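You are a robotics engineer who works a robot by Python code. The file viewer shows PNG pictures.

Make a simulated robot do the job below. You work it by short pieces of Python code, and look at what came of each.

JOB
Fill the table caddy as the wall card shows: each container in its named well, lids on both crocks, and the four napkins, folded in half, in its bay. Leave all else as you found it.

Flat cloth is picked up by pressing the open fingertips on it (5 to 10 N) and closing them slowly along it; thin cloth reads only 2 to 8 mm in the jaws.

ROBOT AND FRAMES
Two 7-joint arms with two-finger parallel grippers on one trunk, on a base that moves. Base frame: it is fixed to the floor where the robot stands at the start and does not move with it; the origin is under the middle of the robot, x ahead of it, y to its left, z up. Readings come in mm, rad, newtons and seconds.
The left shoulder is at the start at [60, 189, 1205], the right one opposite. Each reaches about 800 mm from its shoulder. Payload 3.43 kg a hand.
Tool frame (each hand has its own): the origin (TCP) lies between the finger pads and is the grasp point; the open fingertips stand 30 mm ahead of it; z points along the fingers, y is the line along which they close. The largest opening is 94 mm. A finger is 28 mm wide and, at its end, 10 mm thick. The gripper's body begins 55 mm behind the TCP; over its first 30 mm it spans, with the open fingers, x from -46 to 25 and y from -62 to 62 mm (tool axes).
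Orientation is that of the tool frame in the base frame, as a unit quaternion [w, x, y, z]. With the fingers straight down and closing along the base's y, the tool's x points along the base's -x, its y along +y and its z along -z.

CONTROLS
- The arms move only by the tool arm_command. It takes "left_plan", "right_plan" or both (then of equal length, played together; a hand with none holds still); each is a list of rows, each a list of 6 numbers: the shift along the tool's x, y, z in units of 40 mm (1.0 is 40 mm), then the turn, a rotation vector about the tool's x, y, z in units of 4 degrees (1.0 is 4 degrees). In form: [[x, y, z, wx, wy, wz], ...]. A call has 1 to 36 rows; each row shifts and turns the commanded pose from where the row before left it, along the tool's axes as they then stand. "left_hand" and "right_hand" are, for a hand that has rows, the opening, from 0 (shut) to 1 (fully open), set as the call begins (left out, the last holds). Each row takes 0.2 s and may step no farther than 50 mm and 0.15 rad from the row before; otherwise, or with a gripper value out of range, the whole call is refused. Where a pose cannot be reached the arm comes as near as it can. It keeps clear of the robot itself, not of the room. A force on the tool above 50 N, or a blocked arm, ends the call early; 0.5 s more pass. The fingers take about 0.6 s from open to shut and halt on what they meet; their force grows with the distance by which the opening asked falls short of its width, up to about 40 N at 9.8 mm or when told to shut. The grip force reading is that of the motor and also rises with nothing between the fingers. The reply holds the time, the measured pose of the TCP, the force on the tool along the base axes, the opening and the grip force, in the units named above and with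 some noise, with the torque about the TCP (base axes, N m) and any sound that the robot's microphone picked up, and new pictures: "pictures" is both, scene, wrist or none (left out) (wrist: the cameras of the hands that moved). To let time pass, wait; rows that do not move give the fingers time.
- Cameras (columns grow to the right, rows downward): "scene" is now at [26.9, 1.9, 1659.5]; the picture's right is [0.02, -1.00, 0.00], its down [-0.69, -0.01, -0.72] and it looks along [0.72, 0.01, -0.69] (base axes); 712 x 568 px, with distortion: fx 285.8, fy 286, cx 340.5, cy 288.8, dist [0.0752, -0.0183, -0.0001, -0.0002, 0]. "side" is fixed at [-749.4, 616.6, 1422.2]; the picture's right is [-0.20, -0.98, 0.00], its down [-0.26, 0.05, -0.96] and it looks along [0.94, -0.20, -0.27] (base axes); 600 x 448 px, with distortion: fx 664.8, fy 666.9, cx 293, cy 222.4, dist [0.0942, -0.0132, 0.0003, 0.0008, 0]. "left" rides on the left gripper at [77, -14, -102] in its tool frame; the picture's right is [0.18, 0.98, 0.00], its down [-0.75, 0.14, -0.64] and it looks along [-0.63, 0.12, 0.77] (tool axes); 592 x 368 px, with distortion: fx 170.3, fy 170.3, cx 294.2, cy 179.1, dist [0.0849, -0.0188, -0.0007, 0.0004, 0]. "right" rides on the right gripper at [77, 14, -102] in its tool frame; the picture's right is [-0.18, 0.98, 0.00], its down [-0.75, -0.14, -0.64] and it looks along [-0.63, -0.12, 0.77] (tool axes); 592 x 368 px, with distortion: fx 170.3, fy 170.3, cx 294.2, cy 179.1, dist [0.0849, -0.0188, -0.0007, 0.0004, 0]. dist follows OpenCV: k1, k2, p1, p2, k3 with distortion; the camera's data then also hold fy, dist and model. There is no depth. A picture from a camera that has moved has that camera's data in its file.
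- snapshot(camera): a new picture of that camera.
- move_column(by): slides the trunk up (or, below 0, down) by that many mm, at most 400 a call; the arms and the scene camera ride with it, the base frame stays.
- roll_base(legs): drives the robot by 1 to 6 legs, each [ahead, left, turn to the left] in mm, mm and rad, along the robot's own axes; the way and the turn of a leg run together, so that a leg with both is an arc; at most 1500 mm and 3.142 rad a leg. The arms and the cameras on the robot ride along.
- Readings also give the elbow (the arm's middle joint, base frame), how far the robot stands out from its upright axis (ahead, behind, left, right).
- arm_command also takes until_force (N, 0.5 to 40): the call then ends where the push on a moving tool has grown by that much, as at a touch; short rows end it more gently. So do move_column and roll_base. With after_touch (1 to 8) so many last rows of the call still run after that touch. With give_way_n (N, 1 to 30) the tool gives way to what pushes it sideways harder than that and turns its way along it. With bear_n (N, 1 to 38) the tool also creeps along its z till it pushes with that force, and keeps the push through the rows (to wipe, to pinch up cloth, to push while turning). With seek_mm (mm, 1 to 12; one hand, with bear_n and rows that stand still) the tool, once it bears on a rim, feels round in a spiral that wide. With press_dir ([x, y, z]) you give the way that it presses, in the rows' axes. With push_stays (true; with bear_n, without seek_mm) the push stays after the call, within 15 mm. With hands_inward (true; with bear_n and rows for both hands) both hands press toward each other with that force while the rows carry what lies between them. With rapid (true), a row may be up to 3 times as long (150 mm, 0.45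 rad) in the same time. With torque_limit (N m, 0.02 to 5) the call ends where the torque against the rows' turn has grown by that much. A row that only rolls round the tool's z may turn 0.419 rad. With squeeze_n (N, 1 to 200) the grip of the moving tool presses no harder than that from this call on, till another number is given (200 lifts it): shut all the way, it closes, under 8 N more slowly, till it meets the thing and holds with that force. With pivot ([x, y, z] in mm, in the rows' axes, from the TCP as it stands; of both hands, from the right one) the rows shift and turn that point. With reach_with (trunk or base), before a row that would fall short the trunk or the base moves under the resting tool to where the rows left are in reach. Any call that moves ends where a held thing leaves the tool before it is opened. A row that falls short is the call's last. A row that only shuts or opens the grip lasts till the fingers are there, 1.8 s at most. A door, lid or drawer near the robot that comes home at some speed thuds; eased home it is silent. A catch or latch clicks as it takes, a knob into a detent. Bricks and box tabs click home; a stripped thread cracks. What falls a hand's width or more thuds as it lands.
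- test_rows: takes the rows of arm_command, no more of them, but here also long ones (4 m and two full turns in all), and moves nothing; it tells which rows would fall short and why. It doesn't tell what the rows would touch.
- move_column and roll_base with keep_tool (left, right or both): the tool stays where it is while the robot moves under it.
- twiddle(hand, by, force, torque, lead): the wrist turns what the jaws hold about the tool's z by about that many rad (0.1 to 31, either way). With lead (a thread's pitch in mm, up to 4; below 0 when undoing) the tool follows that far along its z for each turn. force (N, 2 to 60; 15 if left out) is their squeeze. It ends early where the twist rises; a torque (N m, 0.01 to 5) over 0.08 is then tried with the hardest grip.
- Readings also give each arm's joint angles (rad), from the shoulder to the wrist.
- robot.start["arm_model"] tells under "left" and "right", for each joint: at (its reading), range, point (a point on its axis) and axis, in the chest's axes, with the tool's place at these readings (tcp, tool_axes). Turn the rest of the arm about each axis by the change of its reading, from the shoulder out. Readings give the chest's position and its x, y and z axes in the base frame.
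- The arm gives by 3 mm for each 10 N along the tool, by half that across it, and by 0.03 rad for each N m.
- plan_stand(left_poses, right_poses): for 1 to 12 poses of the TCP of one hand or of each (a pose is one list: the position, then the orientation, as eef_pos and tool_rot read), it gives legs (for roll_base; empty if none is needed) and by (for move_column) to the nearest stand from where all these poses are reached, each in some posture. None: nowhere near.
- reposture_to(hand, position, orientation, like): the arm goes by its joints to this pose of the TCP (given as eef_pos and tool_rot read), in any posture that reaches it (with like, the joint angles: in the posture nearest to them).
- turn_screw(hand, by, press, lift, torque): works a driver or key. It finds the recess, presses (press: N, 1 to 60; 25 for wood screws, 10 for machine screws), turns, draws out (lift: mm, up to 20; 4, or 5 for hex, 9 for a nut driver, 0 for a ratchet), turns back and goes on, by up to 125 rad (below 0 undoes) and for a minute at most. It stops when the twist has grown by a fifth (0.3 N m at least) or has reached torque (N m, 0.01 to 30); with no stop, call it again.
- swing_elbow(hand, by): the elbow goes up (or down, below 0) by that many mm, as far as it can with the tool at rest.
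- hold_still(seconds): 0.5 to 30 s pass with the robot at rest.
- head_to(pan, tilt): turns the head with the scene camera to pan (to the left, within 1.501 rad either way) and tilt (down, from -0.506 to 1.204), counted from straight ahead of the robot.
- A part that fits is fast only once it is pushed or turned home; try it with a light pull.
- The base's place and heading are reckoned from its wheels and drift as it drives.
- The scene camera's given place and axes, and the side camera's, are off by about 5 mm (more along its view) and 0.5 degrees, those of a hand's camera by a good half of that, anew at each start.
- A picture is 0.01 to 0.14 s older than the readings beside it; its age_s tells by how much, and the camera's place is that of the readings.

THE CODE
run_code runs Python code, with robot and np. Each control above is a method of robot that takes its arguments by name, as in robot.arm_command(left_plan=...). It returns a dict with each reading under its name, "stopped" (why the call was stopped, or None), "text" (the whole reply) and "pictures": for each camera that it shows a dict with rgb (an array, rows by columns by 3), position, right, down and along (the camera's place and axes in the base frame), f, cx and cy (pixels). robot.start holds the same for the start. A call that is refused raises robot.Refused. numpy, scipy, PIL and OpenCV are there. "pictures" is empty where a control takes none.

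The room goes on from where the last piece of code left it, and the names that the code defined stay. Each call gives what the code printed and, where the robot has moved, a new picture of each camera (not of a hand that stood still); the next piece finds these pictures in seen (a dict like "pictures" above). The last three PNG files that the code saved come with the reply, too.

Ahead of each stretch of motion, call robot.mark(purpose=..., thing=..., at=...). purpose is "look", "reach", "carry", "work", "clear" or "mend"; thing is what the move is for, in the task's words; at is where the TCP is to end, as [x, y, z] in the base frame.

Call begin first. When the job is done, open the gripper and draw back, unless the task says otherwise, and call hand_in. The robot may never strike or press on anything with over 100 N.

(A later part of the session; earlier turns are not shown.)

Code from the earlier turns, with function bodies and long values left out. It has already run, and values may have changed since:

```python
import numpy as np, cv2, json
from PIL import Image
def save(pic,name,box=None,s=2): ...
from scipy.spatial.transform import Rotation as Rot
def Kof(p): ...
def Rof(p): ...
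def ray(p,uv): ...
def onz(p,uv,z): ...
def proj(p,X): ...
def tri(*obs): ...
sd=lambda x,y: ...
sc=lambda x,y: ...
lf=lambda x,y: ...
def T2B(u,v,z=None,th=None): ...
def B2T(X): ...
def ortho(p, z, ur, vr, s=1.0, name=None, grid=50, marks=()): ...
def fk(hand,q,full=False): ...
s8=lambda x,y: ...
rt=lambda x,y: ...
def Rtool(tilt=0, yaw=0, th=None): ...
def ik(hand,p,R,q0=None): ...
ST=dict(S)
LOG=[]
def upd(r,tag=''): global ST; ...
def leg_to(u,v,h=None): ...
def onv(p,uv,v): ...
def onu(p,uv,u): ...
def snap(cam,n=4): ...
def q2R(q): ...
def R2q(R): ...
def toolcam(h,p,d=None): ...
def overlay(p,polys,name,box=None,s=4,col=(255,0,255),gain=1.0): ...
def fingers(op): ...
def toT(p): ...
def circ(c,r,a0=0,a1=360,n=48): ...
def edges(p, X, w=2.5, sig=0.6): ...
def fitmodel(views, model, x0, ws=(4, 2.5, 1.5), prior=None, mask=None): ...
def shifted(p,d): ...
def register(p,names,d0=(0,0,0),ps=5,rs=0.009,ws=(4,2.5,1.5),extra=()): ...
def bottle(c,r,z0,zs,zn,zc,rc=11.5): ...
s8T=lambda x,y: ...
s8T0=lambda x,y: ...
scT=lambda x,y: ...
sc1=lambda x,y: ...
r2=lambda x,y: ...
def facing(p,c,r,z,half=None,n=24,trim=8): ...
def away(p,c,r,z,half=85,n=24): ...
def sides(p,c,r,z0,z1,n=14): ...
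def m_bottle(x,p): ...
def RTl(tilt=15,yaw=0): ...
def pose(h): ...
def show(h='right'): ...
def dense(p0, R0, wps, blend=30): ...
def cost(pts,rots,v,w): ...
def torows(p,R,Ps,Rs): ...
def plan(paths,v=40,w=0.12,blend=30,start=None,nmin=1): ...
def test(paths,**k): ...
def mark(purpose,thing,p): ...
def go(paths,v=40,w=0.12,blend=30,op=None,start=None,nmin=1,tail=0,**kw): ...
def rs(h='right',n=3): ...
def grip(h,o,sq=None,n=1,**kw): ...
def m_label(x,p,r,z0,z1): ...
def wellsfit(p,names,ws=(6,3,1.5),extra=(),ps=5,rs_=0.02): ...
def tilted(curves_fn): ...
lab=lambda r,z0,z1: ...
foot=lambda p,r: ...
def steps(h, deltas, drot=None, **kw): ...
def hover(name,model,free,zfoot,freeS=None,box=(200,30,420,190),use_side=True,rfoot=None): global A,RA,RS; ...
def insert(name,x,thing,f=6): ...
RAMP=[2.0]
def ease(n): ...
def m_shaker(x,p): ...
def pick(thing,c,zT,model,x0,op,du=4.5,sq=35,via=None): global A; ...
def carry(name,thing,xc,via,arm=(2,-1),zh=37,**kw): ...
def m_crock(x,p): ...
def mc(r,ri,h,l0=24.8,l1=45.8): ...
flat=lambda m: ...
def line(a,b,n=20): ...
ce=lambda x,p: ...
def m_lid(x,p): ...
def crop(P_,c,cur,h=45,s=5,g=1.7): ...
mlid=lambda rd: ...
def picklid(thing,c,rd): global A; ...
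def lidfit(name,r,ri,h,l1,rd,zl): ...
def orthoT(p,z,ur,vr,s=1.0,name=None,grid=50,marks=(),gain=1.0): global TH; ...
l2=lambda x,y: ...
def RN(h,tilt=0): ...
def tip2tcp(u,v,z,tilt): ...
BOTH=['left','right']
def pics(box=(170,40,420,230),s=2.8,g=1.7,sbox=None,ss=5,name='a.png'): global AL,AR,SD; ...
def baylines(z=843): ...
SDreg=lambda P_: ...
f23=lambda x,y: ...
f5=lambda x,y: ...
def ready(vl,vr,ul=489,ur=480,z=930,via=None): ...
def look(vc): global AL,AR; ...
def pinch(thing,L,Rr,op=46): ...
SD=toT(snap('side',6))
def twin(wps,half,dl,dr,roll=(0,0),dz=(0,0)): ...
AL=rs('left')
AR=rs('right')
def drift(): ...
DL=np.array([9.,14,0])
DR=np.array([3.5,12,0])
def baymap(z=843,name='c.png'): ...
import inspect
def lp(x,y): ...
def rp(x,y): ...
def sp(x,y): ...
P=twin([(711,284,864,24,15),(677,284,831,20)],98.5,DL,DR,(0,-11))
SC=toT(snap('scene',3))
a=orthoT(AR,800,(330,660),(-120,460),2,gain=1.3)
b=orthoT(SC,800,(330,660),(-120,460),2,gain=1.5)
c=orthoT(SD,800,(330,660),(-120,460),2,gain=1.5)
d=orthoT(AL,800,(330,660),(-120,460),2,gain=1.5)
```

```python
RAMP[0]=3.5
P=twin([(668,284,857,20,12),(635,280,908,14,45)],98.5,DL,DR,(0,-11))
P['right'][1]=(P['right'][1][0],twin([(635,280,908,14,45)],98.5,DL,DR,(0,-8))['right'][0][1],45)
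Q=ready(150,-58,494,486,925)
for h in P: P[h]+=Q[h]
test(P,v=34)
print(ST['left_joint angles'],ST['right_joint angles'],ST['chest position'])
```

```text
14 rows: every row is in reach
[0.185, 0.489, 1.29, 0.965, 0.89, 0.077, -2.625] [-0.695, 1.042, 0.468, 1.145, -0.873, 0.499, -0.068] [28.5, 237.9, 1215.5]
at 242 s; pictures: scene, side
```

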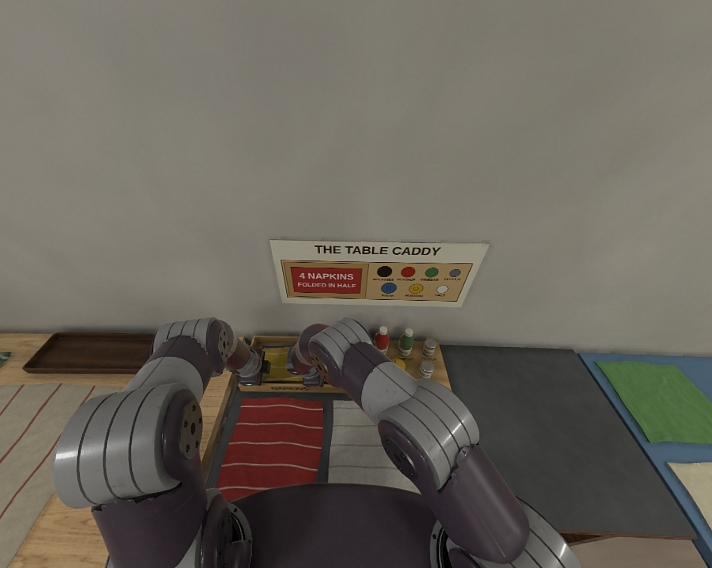

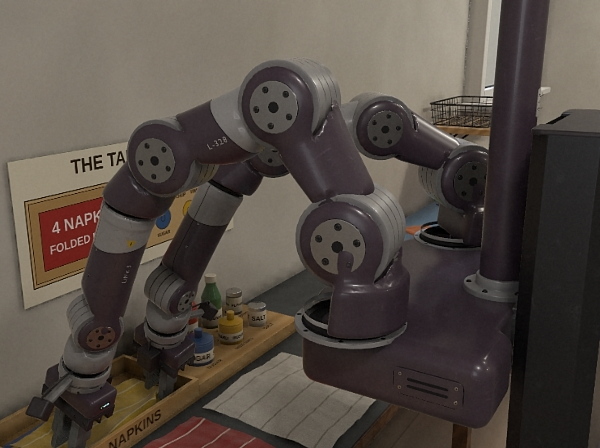

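```python
mark('reach','white napkin',(486,-58,925))
go(P,v=32)
look(45)
Image.fromarray(np.hstack([orthoT(AL,799,(330,640),(60,260),3,gain=1.3),orthoT(AR,799,(330,640),(-160,40),3,gain=1.3)])).save('a.png')
SD=toT(snap('side',3));overlay(SD,[],'b.png',(0,290,240,448),5,gain=1.6)
print(ST['left_joint angles'],ST['right_joint angles'],ST['chest position'])
```

```text
["left joints allow a turn about the tool's z of: [0.0, 0.0]", "right joints allow a turn about the tool's z of: [6.283, -4.189]", 'stops so far: 4, the hardest at 72 N']
left T [491.7 148.5 923.9] tilt u/v [0.4 0. ] yaw -90.1 F [-0.4 -0.3  0.4] op 20.8 gf 0.0 t 245.6
   err [-2.3 -1.5 -1.1] [ 0. -6. -2.]
right T [485.4 -59.3 924.9] tilt u/v [0.  0.3] yaw 90.0 F [ 0.2 -0.2 -0.2] op 21.1 gf 0.0 t 245.6
   err [-0.6 -1.3 -0.1] [ 4. -0. -1.]
left T [491.7 148.5 923.9] tilt u/v [0.4 0. ] yaw -90.1 F [-0.4 -0.3  0.4] op 20.8 gf 0.0 t 245.6
right T [485.4 -59.3 924.9] tilt u/v [0.  0.3] yaw 90.0 F [ 0.2 -0.2 -0.2] op 21.1 gf 0.0 t 245.6
[-0.646, 0.927, -0.147, 2.358, 1.026, -0.005, -1.95] [0.045, 0.264, 0.894, 1.984, -1.08, -0.003, -0.541] [29.8, 235.7, 1215.4]
at 246 s; pictures: scene, right, left, side, a.png, b.png
```

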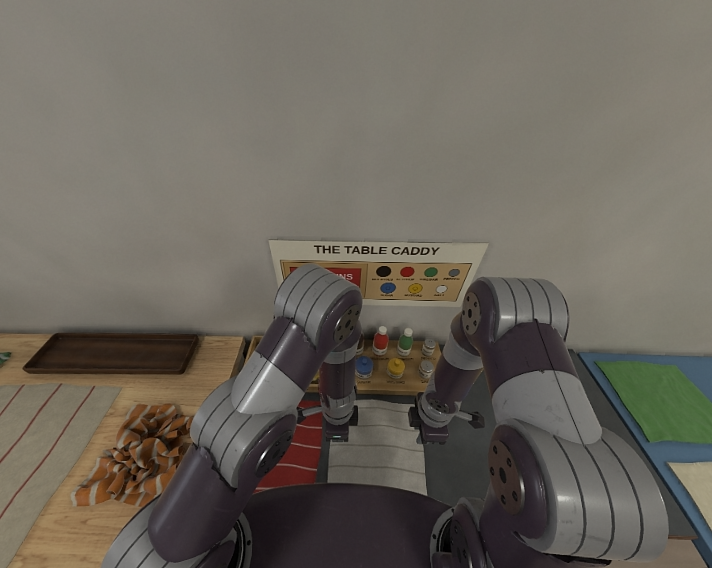

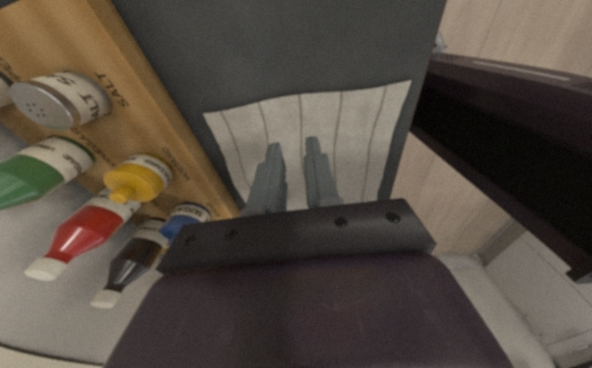

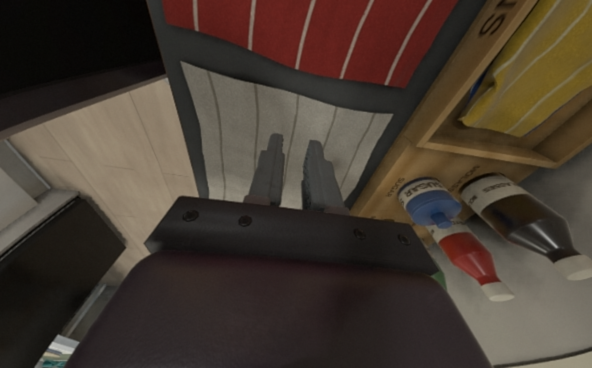

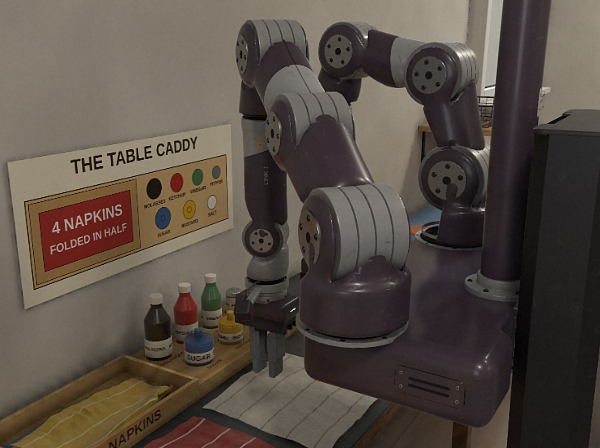

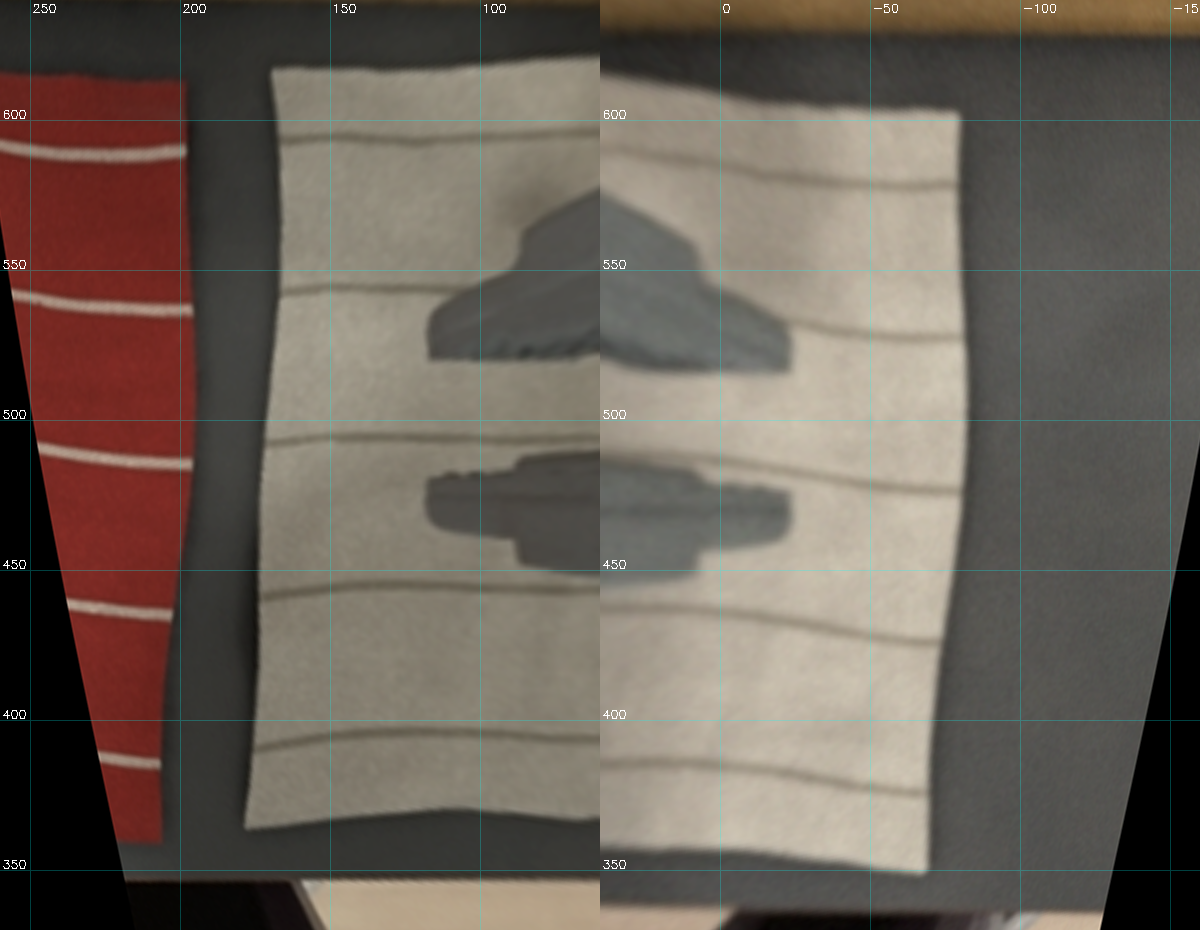

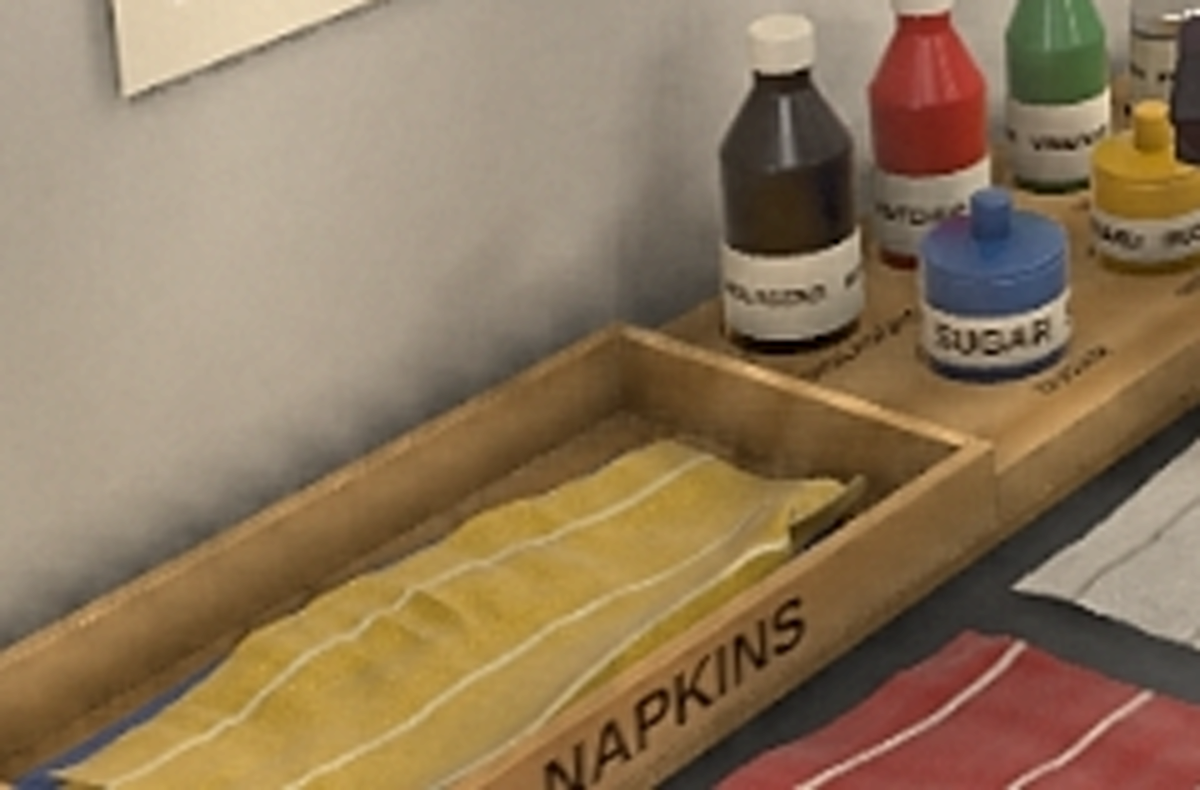

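```python
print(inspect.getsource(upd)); print(len(LOG), type(LOG[-1]))
for e in LOG[-48:]:
    try:
        print(str(e)[:260])
    except Exception as ex: print(ex)
print([ (j['range']) for j in robot.start['arm_model']['left']['joints']] if 'joints' in robot.start['arm_model']['left'] else robot.start['arm_model']['left'])
test({'left':[((494,148,828),RN('left'))],'right':[((477,-56.5,829),RN('right'))]},v=28)
```

```text
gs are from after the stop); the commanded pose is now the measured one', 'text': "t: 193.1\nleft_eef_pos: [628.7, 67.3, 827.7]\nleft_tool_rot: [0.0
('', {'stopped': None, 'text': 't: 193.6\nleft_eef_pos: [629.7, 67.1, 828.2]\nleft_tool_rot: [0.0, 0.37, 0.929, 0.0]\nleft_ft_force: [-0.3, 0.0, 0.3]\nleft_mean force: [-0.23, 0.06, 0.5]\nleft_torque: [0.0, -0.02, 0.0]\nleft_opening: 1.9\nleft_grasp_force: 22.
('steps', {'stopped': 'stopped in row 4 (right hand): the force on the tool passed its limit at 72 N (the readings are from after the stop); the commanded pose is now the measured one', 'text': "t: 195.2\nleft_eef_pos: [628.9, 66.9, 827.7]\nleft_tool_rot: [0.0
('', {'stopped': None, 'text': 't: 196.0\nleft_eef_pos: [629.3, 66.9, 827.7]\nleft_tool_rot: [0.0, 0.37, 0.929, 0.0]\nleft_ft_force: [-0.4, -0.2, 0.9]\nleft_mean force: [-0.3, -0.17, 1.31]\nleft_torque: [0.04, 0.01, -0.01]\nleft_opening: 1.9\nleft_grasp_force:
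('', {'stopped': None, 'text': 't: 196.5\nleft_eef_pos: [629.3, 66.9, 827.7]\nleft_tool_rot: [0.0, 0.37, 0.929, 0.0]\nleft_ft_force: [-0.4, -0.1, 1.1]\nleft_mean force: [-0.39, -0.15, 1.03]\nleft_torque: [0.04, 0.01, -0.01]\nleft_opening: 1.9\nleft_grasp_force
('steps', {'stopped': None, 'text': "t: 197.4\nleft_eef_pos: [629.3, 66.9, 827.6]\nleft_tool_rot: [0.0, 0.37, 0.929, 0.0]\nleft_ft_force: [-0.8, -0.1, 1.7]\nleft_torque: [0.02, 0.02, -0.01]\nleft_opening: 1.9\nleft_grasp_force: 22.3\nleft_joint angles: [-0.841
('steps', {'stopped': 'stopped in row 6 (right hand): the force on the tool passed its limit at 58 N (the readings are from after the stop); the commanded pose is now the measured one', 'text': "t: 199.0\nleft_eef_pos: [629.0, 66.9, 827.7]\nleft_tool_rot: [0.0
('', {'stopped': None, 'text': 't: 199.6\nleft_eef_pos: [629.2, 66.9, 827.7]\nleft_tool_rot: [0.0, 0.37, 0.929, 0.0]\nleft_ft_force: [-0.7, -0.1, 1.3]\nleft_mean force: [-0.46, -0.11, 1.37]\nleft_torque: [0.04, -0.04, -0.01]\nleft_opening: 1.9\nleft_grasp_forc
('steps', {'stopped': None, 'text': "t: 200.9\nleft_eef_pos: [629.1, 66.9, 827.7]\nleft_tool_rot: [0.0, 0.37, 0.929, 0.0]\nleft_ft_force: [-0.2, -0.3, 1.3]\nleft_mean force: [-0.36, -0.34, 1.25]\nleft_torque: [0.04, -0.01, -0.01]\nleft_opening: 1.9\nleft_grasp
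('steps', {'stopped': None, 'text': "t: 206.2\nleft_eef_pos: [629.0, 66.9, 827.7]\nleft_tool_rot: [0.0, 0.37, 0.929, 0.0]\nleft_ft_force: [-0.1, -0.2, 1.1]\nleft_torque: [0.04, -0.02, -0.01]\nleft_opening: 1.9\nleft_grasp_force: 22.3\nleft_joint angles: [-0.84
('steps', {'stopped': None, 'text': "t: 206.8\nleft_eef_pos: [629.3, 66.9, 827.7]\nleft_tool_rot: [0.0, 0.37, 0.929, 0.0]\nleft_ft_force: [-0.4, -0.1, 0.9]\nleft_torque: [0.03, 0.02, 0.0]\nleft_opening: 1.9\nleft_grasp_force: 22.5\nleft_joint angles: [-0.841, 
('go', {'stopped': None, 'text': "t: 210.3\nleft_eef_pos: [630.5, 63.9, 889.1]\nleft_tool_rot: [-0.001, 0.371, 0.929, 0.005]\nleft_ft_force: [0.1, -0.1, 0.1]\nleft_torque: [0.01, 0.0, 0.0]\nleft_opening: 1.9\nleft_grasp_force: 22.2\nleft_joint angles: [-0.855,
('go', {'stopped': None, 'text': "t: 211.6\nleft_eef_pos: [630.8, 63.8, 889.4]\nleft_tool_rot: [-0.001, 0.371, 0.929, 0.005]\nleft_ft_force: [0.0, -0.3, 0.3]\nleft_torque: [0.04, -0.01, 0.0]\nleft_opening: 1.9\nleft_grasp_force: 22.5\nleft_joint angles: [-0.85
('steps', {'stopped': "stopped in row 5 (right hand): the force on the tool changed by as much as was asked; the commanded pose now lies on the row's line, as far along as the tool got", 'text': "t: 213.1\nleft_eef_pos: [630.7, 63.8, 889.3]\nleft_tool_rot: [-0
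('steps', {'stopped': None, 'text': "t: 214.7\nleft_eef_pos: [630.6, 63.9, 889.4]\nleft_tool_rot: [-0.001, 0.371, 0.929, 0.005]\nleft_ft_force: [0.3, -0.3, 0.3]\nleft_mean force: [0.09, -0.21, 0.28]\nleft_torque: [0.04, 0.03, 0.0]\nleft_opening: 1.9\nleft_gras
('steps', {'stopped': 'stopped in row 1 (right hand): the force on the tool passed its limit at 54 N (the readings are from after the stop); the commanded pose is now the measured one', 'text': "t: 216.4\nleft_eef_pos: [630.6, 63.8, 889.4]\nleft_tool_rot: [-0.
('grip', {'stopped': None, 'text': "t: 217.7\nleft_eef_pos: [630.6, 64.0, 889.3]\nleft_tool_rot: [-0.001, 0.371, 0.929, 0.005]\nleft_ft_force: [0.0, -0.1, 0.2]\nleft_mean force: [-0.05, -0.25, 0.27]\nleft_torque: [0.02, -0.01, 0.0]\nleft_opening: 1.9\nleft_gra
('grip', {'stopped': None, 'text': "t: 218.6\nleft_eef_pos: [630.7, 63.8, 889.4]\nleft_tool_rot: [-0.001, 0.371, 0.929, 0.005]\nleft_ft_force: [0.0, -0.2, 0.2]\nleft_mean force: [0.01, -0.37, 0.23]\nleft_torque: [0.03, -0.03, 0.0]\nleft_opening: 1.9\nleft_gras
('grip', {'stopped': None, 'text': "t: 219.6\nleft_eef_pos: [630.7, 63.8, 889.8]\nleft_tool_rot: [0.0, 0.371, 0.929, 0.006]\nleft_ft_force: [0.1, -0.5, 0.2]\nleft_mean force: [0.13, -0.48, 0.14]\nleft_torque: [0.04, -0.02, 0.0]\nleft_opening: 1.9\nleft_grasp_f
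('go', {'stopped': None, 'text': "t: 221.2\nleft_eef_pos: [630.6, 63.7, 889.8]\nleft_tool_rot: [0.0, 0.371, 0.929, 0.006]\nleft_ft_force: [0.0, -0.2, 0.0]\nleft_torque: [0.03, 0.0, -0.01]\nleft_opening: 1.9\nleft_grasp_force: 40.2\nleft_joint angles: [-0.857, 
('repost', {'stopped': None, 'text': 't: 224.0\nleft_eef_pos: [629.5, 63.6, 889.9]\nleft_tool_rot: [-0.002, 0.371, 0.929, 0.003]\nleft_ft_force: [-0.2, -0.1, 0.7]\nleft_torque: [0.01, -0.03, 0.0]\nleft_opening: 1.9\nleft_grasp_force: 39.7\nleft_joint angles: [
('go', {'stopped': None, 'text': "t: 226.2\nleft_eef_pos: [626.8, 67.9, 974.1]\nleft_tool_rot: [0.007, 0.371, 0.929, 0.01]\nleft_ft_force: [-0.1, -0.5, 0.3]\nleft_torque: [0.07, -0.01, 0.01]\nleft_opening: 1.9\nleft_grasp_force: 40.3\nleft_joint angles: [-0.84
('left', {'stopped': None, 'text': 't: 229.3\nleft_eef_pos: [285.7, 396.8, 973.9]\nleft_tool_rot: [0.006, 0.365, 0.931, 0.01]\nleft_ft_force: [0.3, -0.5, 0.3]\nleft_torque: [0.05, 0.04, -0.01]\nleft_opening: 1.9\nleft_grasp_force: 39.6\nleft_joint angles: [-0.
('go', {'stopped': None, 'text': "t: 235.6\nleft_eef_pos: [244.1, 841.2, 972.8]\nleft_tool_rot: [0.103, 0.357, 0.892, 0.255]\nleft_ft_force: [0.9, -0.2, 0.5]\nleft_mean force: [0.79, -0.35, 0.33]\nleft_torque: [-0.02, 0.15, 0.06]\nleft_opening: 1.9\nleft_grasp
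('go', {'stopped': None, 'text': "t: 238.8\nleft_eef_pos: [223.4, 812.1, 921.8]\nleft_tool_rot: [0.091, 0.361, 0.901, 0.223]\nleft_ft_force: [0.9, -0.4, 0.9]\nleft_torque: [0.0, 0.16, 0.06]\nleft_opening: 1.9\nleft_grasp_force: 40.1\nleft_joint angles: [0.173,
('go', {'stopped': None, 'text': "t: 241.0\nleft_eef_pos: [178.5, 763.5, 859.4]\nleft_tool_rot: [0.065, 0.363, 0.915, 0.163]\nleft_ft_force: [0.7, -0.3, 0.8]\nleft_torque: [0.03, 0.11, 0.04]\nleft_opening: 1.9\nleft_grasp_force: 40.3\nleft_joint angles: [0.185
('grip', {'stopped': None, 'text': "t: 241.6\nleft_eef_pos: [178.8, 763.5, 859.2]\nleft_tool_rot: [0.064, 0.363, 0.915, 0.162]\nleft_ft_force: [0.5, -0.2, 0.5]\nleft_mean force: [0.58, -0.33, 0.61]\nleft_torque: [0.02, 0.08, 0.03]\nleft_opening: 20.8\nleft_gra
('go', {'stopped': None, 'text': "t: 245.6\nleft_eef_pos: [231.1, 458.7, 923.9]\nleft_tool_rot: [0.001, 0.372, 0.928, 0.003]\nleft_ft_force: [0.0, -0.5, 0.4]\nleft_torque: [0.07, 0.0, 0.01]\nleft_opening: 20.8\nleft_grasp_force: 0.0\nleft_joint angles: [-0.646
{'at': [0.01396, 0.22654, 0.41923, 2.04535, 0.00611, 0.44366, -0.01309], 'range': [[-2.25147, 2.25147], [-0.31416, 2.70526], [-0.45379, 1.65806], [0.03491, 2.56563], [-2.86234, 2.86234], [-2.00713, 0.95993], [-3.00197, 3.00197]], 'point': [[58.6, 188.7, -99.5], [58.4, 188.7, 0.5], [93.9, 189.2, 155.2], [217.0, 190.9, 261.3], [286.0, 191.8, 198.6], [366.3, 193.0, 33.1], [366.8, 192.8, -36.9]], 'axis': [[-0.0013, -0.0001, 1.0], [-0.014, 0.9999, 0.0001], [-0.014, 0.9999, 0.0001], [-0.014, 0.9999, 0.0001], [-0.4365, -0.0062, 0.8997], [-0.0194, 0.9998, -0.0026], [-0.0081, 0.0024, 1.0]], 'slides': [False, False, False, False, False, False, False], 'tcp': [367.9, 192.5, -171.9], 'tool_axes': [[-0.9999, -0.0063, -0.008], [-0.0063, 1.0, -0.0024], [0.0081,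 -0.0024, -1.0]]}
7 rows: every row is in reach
at 246 s; pictures: scene, side
```

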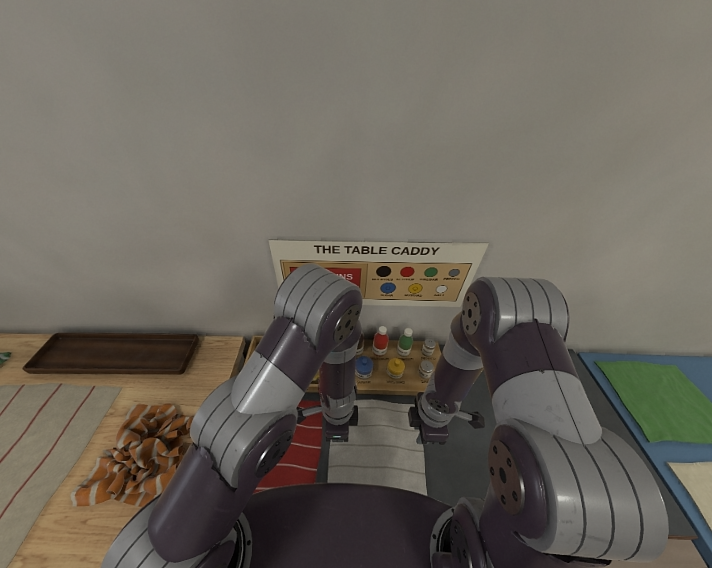

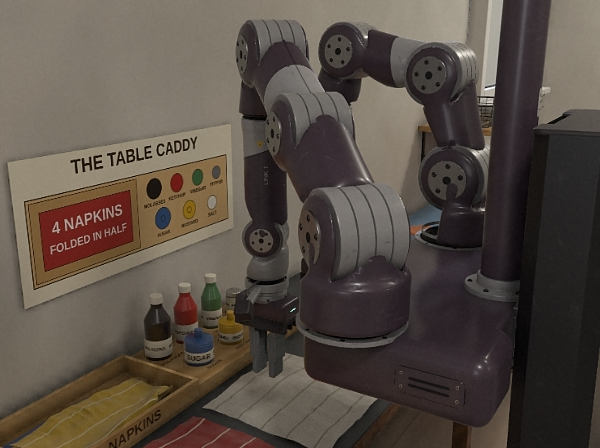

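```python
for n,r in LOG[-48:-12]:
    f=lambda h:'z%.1f F%5.1f op%5.1f J6 %.2f'%(r[h+'_eef_pos'][2],r[h+'_ft_force'][2],r[h+'_opening'],r[h+'_joint angles'][5])
    print('%.1f %-6s'%(r['t'],n),'L',f('left'),'| R',f('right'),'|',(r['stopped'] or '')[:75])
```

```text
143.3 go     L z930.3 F  0.2 op 46.4 J6 0.30 | R z929.6 F -0.1 op 46.4 J6 0.14 | 
144.8 back   L z930.6 F  0.1 op 46.4 J6 0.30 | R z929.5 F  0.0 op 46.4 J6 0.14 | 
147.2 go     L z838.7 F  0.1 op 46.4 J6 0.15 | R z837.4 F  0.0 op 46.4 J6 -0.03 | 
148.3 steps  L z832.2 F  0.1 op 46.4 J6 0.14 | R z830.8 F -0.2 op 46.4 J6 -0.04 | 
150.0 steps  L z828.2 F  9.0 op 46.4 J6 0.14 | R z829.4 F  4.3 op 46.1 J6 -0.04 | 
154.7 steps  L z828.2 F 12.8 op  2.2 J6 0.14 | R z829.2 F  4.1 op  2.2 J6 -0.05 | 
157.3 go     L z971.7 F  0.0 op  1.9 J6 0.41 | R z971.3 F -0.3 op  1.9 J6 0.26 | 
160.0 left   L z971.5 F  0.1 op  1.9 J6 0.41 | R z971.7 F -0.4 op  1.9 J6 0.26 | 
166.3 go     L z960.8 F  0.5 op  1.9 J6 0.12 | R z960.1 F  0.1 op  1.9 J6 0.37 | 
169.5 go     L z915.8 F -0.1 op  1.9 J6 0.13 | R z915.7 F  0.1 op  1.9 J6 0.35 | 
172.1 go     L z850.7 F  0.6 op  1.9 J6 0.10 | R z850.4 F  0.1 op  1.9 J6 0.30 | 
172.7 grip   L z850.5 F  0.6 op 20.8 J6 0.10 | R z850.3 F  0.1 op 20.8 J6 0.30 | 
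174.8 go     L z934.4 F  0.6 op 20.8 J6 0.14 | R z934.4 F -0.1 op 20.8 J6 0.35 | 
178.9 go     L z927.6 F  0.0 op 45.8 J6 -0.01 | R z928.5 F -0.1 op 45.8 J6 0.00 | 
182.3 right  L z927.7 F  0.3 op 45.8 J6 -0.02 | R z928.3 F -0.3 op 45.8 J6 0.00 | 
184.8 go     L z832.7 F  0.3 op 45.8 J6 0.00 | R z834.2 F -0.2 op 45.8 J6 0.00 | 
186.4 steps  L z827.5 F  3.7 op 45.8 J6 -0.00 | R z829.1 F  5.0 op 45.8 J6 0.00 | 
190.3 steps  L z827.5 F  2.9 op  1.9 J6 -0.00 | R z829.5 F  2.6 op  0.0 J6 -0.00 | 
191.4 steps  L z827.5 F  5.0 op  1.9 J6 -0.00 | R z834.5 F -0.2 op  0.0 J6 -0.00 | 
191.9 grip   L z827.5 F  3.5 op  1.9 J6 -0.00 | R z834.8 F -0.2 op 46.1 J6 -0.00 | 
193.1 steps  L z827.7 F  0.7 op  1.9 J6 -0.00 | R z829.1 F 28.5 op 46.4 J6 0.00 | stopped in row 4 (right hand): the force on the tool passed its limit at 69
193.6        L z828.2 F  0.3 op  1.9 J6 0.00 | R z829.2 F  5.4 op 46.1 J6 0.00 | 
195.2 steps  L z827.7 F  1.5 op  1.9 J6 0.00 | R z829.1 F 12.8 op 46.1 J6 0.00 | stopped in row 4 (right hand): the force on the tool passed its limit at 72
196.0        L z827.7 F  0.9 op  1.9 J6 0.00 | R z829.3 F  0.6 op 46.1 J6 0.00 | 
196.5        L z827.7 F  1.1 op  1.9 J6 0.00 | R z829.3 F  0.3 op 46.1 J6 0.00 | 
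197.4 steps  L z827.6 F  1.7 op  1.9 J6 0.00 | R z830.4 F -0.3 op 50.2 J6 -0.00 | 
199.0 steps  L z827.7 F  1.5 op  1.9 J6 0.00 | R z829.2 F 20.7 op 50.2 J6 -0.00 | stopped in row 6 (right hand): the force on the tool passed its limit at 58
199.6        L z827.7 F  1.3 op  1.9 J6 0.00 | R z829.3 F  0.5 op 50.2 J6 -0.00 | 
200.9 steps  L z827.7 F  1.3 op  1.9 J6 0.00 | R z829.3 F  4.0 op 50.2 J6 -0.00 | 
206.2 steps  L z827.7 F  1.1 op  1.9 J6 0.00 | R z829.3 F  2.4 op  0.0 J6 -0.01 | 
206.8 steps  L z827.7 F  0.9 op  1.9 J6 0.00 | R z832.0 F -0.1 op  0.0 J6 -0.01 | 
210.3 go     L z889.1 F  0.1 op  1.9 J6 -0.01 | R z853.4 F -0.2 op 64.3 J6 -0.00 | 
211.6 go     L z889.4 F  0.3 op  1.9 J6 -0.01 | R z831.1 F  0.0 op 52.5 J6 0.01 | 
213.1 steps  L z889.3 F  0.3 op  1.9 J6 -0.01 | R z829.4 F  0.3 op 52.5 J6 0.01 | stopped in row 5 (right hand): the force on the tool changed by as much as 
214.7 steps  L z889.4 F  0.3 op  1.9 J6 -0.01 | R z829.3 F  1.8 op 51.8 J6 0.01 | 
216.4 steps  L z889.4 F  0.4 op  1.9 J6 -0.01 | R z829.4 F  0.5 op 28.8 J6 0.00 | stopped in row 1 (right hand): the force on the tool passed its limit at 54
at 246 s; pictures: none, as the robot has not moved
```

```python
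L=(494,148);Rr=(477,-56.5)
mark('reach','white napkin',(*Rr,830))
go({'left':[((*L,832),RN('left'))],'right':[((*Rr,833.3),RN('right'))]},v=26,op={'left':46,'right':46})
assert not ST['stopped']
pics()
```

```text
["left joints allow a turn about the tool's z of: [4.887, -6.283]", "right joints allow a turn about the tool's z of: [6.283, -4.189]", 'stops so far: 4, the hardest at 72 N']
left T [494.9 149.2 831.8] tilt u/v [ 0.6 -0.1] yaw -90.1 F [-0.6 -0.3  0.3] op 45.8 gf 0.1 t 248.2
   err [ 0.9  1.2 -0.2] [ -3. -10.  -2.]
right T [476.9 -55.8 832.8] tilt u/v [-0.1  0.2] yaw 90.0 F [ 0.1 -0.1 -0.4] op 46.1 gf 0.0 t 248.2
   err [-0.1  0.7 -0.5] [ 4.  1. -1.]
at 248 s; pictures: scene, right, left, side, a.png
```

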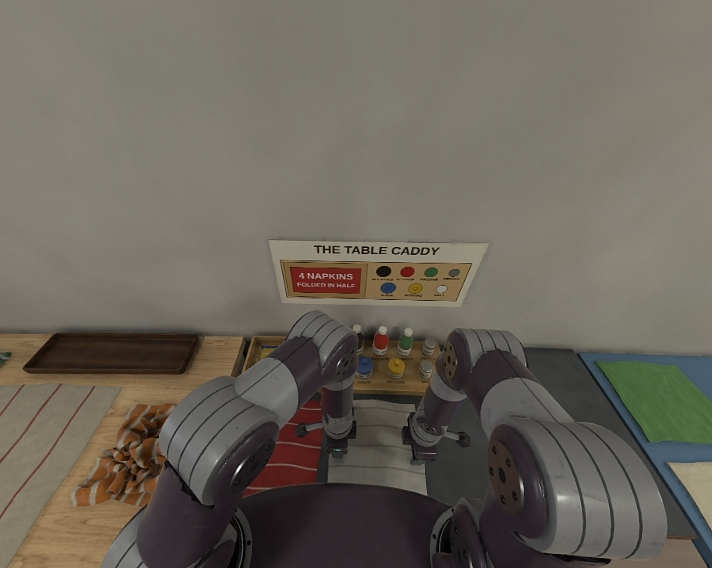

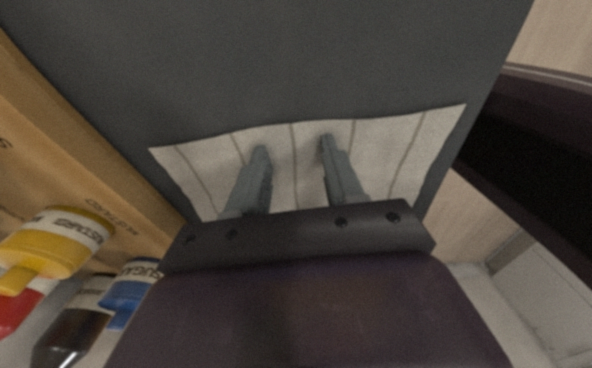

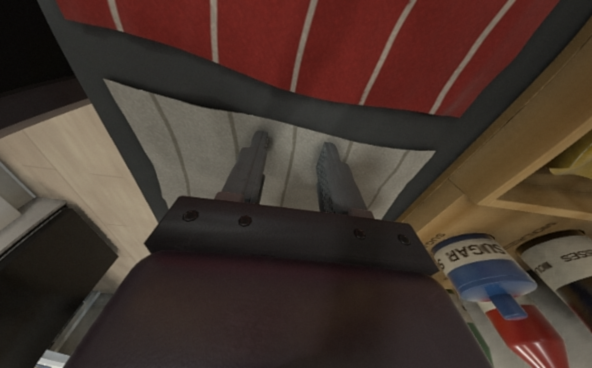

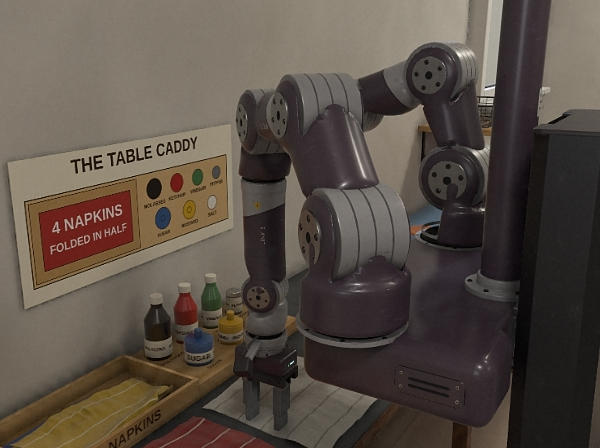

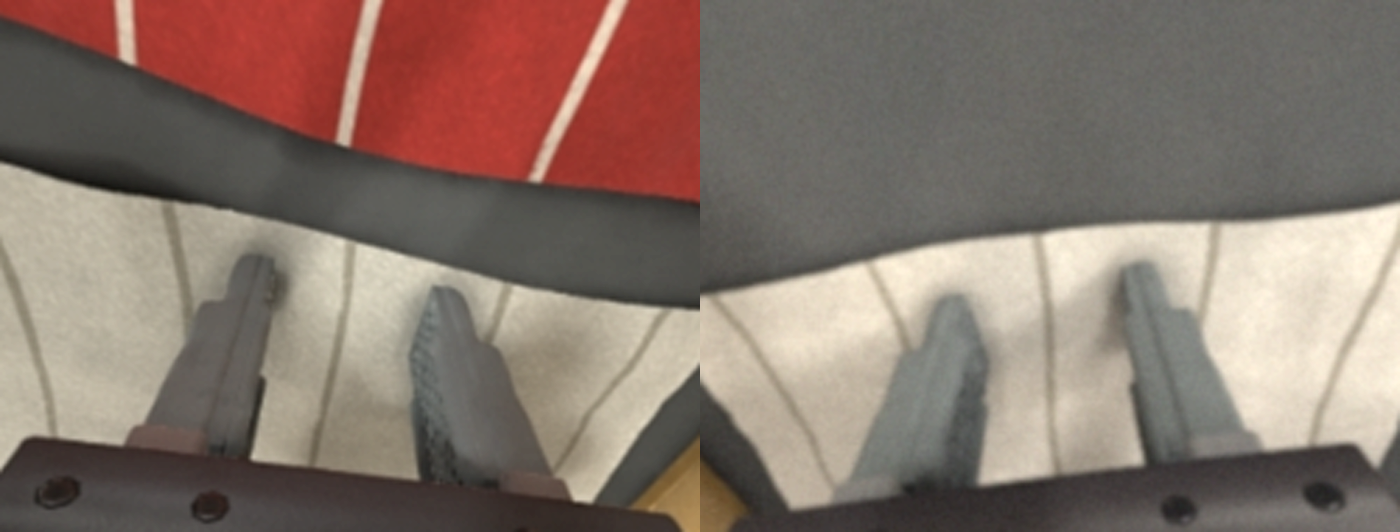

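```python
def steps2(d,rot,n,**kw):
    # first row: small correction per hand; then still rows
    for a in d:
        R=pose(a)[1]
        kw[a+'_plan']=[[*(R.T@np.array(d[a],float)/40).tolist(),*(np.degrees(R.T@np.array(rot[a],float))/4).tolist()]]+[[0.]*6]*n
    r=upd(robot.arm_command(**kw),'steps2');print('stopped:',r['stopped'])
    for a in d: show(a);print('   mean',ST.get(a+'_mean force'))
    return r
mark('work','white napkin',(*Rr,829))
d={'left':np.r_[np.array(L)-pose('left')[0][:2],0],'right':np.r_[np.array(Rr)-pose('right')[0][:2],0]}
rot={h:Rot.from_matrix(RN(h)@pose(h)[1].T).as_rotvec()*0.8 for h in d}
print(d,rot)
r=steps2(d,rot,5,bear_n=6)
if not r['stopped'] and min(ST['left_ft_force'][2],ST['right_ft_force'][2])>2.5:
    r=steps(BOTH,[(0,0,0)]*3,bear_n=6,left_hand=0,right_hand=0,squeeze_n=7.5)
pics()
```

```text
{'left': array([-0.9, -1.2,  0. ]), 'right': array([ 0.1, -0.7,  0. ])} {'left': array([0., 0., 0.]), 'right': array([-0., -0.,  0.])}
stopped: None
left T [493.8 148.2 828.4] tilt u/v [ 0.3 -0. ] yaw -90.1 F [ 0.1 -1.1  2.9] op 45.8 gf 0.4 t 249.5
   mean [0.27, -0.49, 4.1]
right T [477.8 -56.9 829.4] tilt u/v [-0.4 -0.3] yaw 90.1 F [ 1.4 -1.5  7.8] op 45.8 gf 0.1 t 249.5
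   mean [1.35, 0.0, 4.57]
stopped: None
['stops so far: 4, the hardest at 72 N']
left T [493.2 148.6 828.4] tilt u/v [0.2 0.2] yaw -90.0 F [0.  0.1 5.1] op 1.9 gf 21.1 t 253.6
   moved [-0.6  0.4  0. ]
right T [476.3 -56.3 829.5] tilt u/v [-0.2 -0.1] yaw 89.9 F [0.1 0.1 1.3] op 0.0 gf 7.2 t 253.6
   moved [-1.5  0.5  0.1]
at 254 s; pictures: scene, right, left, side, a.png
```

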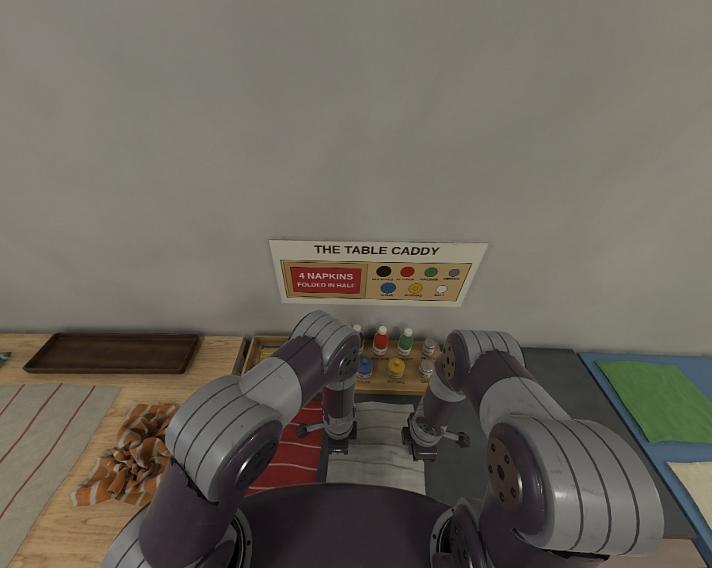

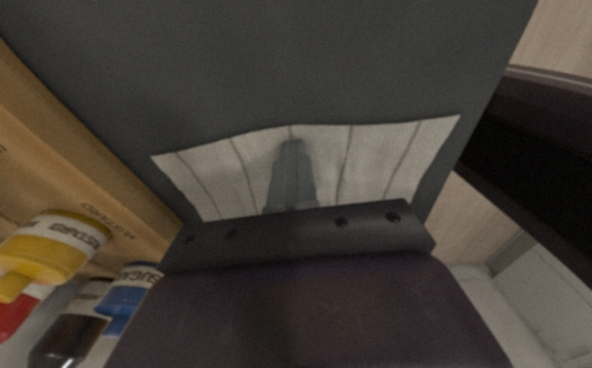

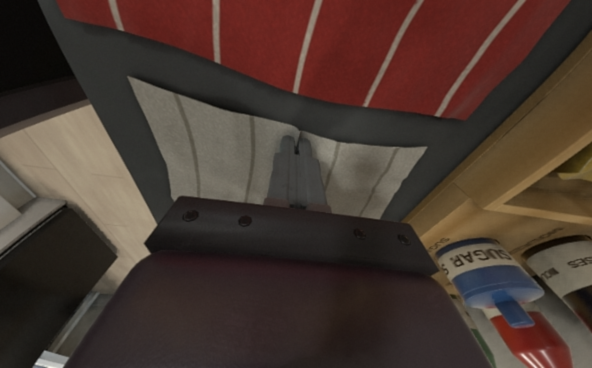

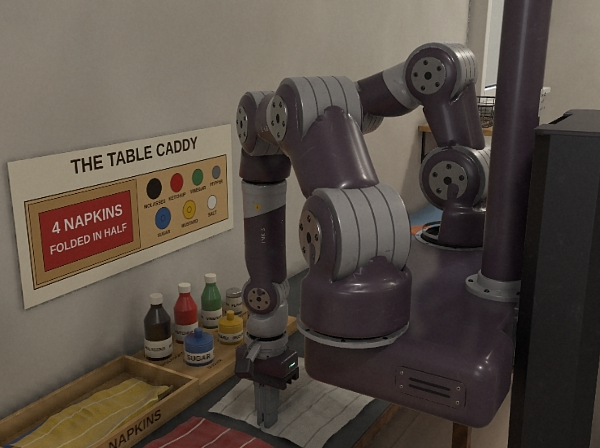

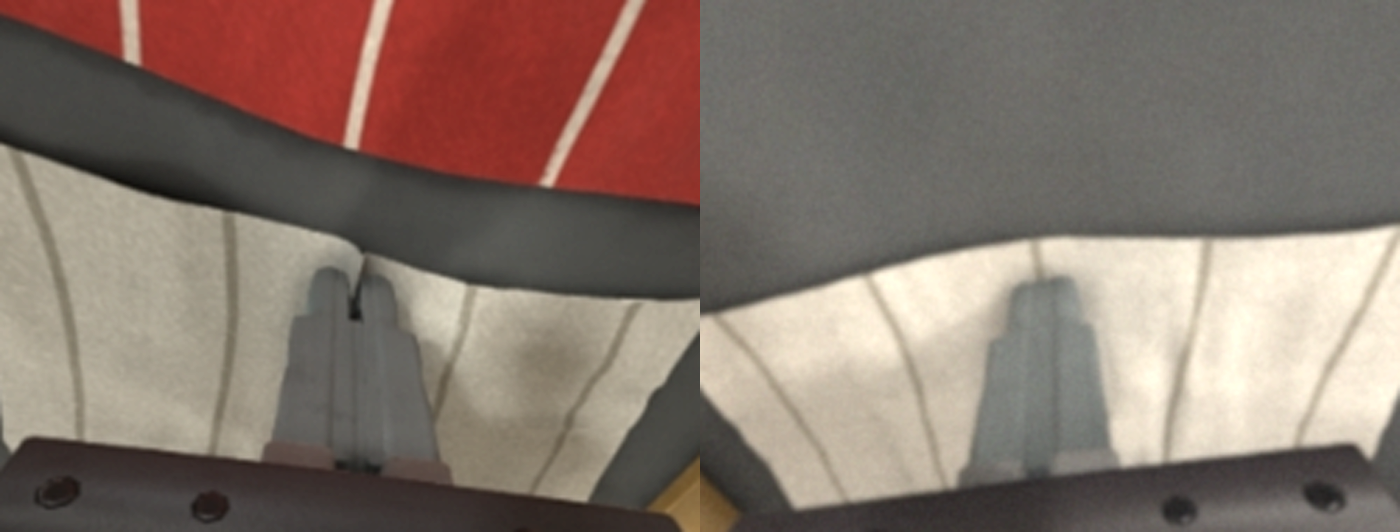

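```python
mark('mend','white napkin',(477,-52,850))
P={'left':[((493.5,147,848),RN('left'),10),((493,138,898),RN('left'))],'right':[((477,-55,850),RN('right'))]}
test(P,v=20)
go(P,v=20,op={'right':54},squeeze_n=30)
pics(sbox=(170,330,410,448),ss=5)
```

```text
7 rows: every row is in reach
["left joints allow a turn about the tool's z of: [2.094, -6.283]", "right joints allow a turn about the tool's z of: [6.283, -4.189]", 'stops so far: 4, the hardest at 72 N']
left T [494.2 137.5 896.7] tilt u/v [-0.3 -0.2] yaw -90.0 F [-0.4 -0.5  0.6] op 1.9 gf 40.1 t 256.6
   err [ 1.2 -0.5 -1.3] [-4.  5.  0.]
right T [478.  -55.3 848.7] tilt u/v [ 0.1 -0.1] yaw 90.4 F [ 0.1 -0.4 -0.1] op 54.4 gf 0.1 t 256.6
   err [ 1.  -0.3 -1.3] [-1. -3.  7.]
at 257 s; pictures: scene, right, left, side, a.png, b.png
```

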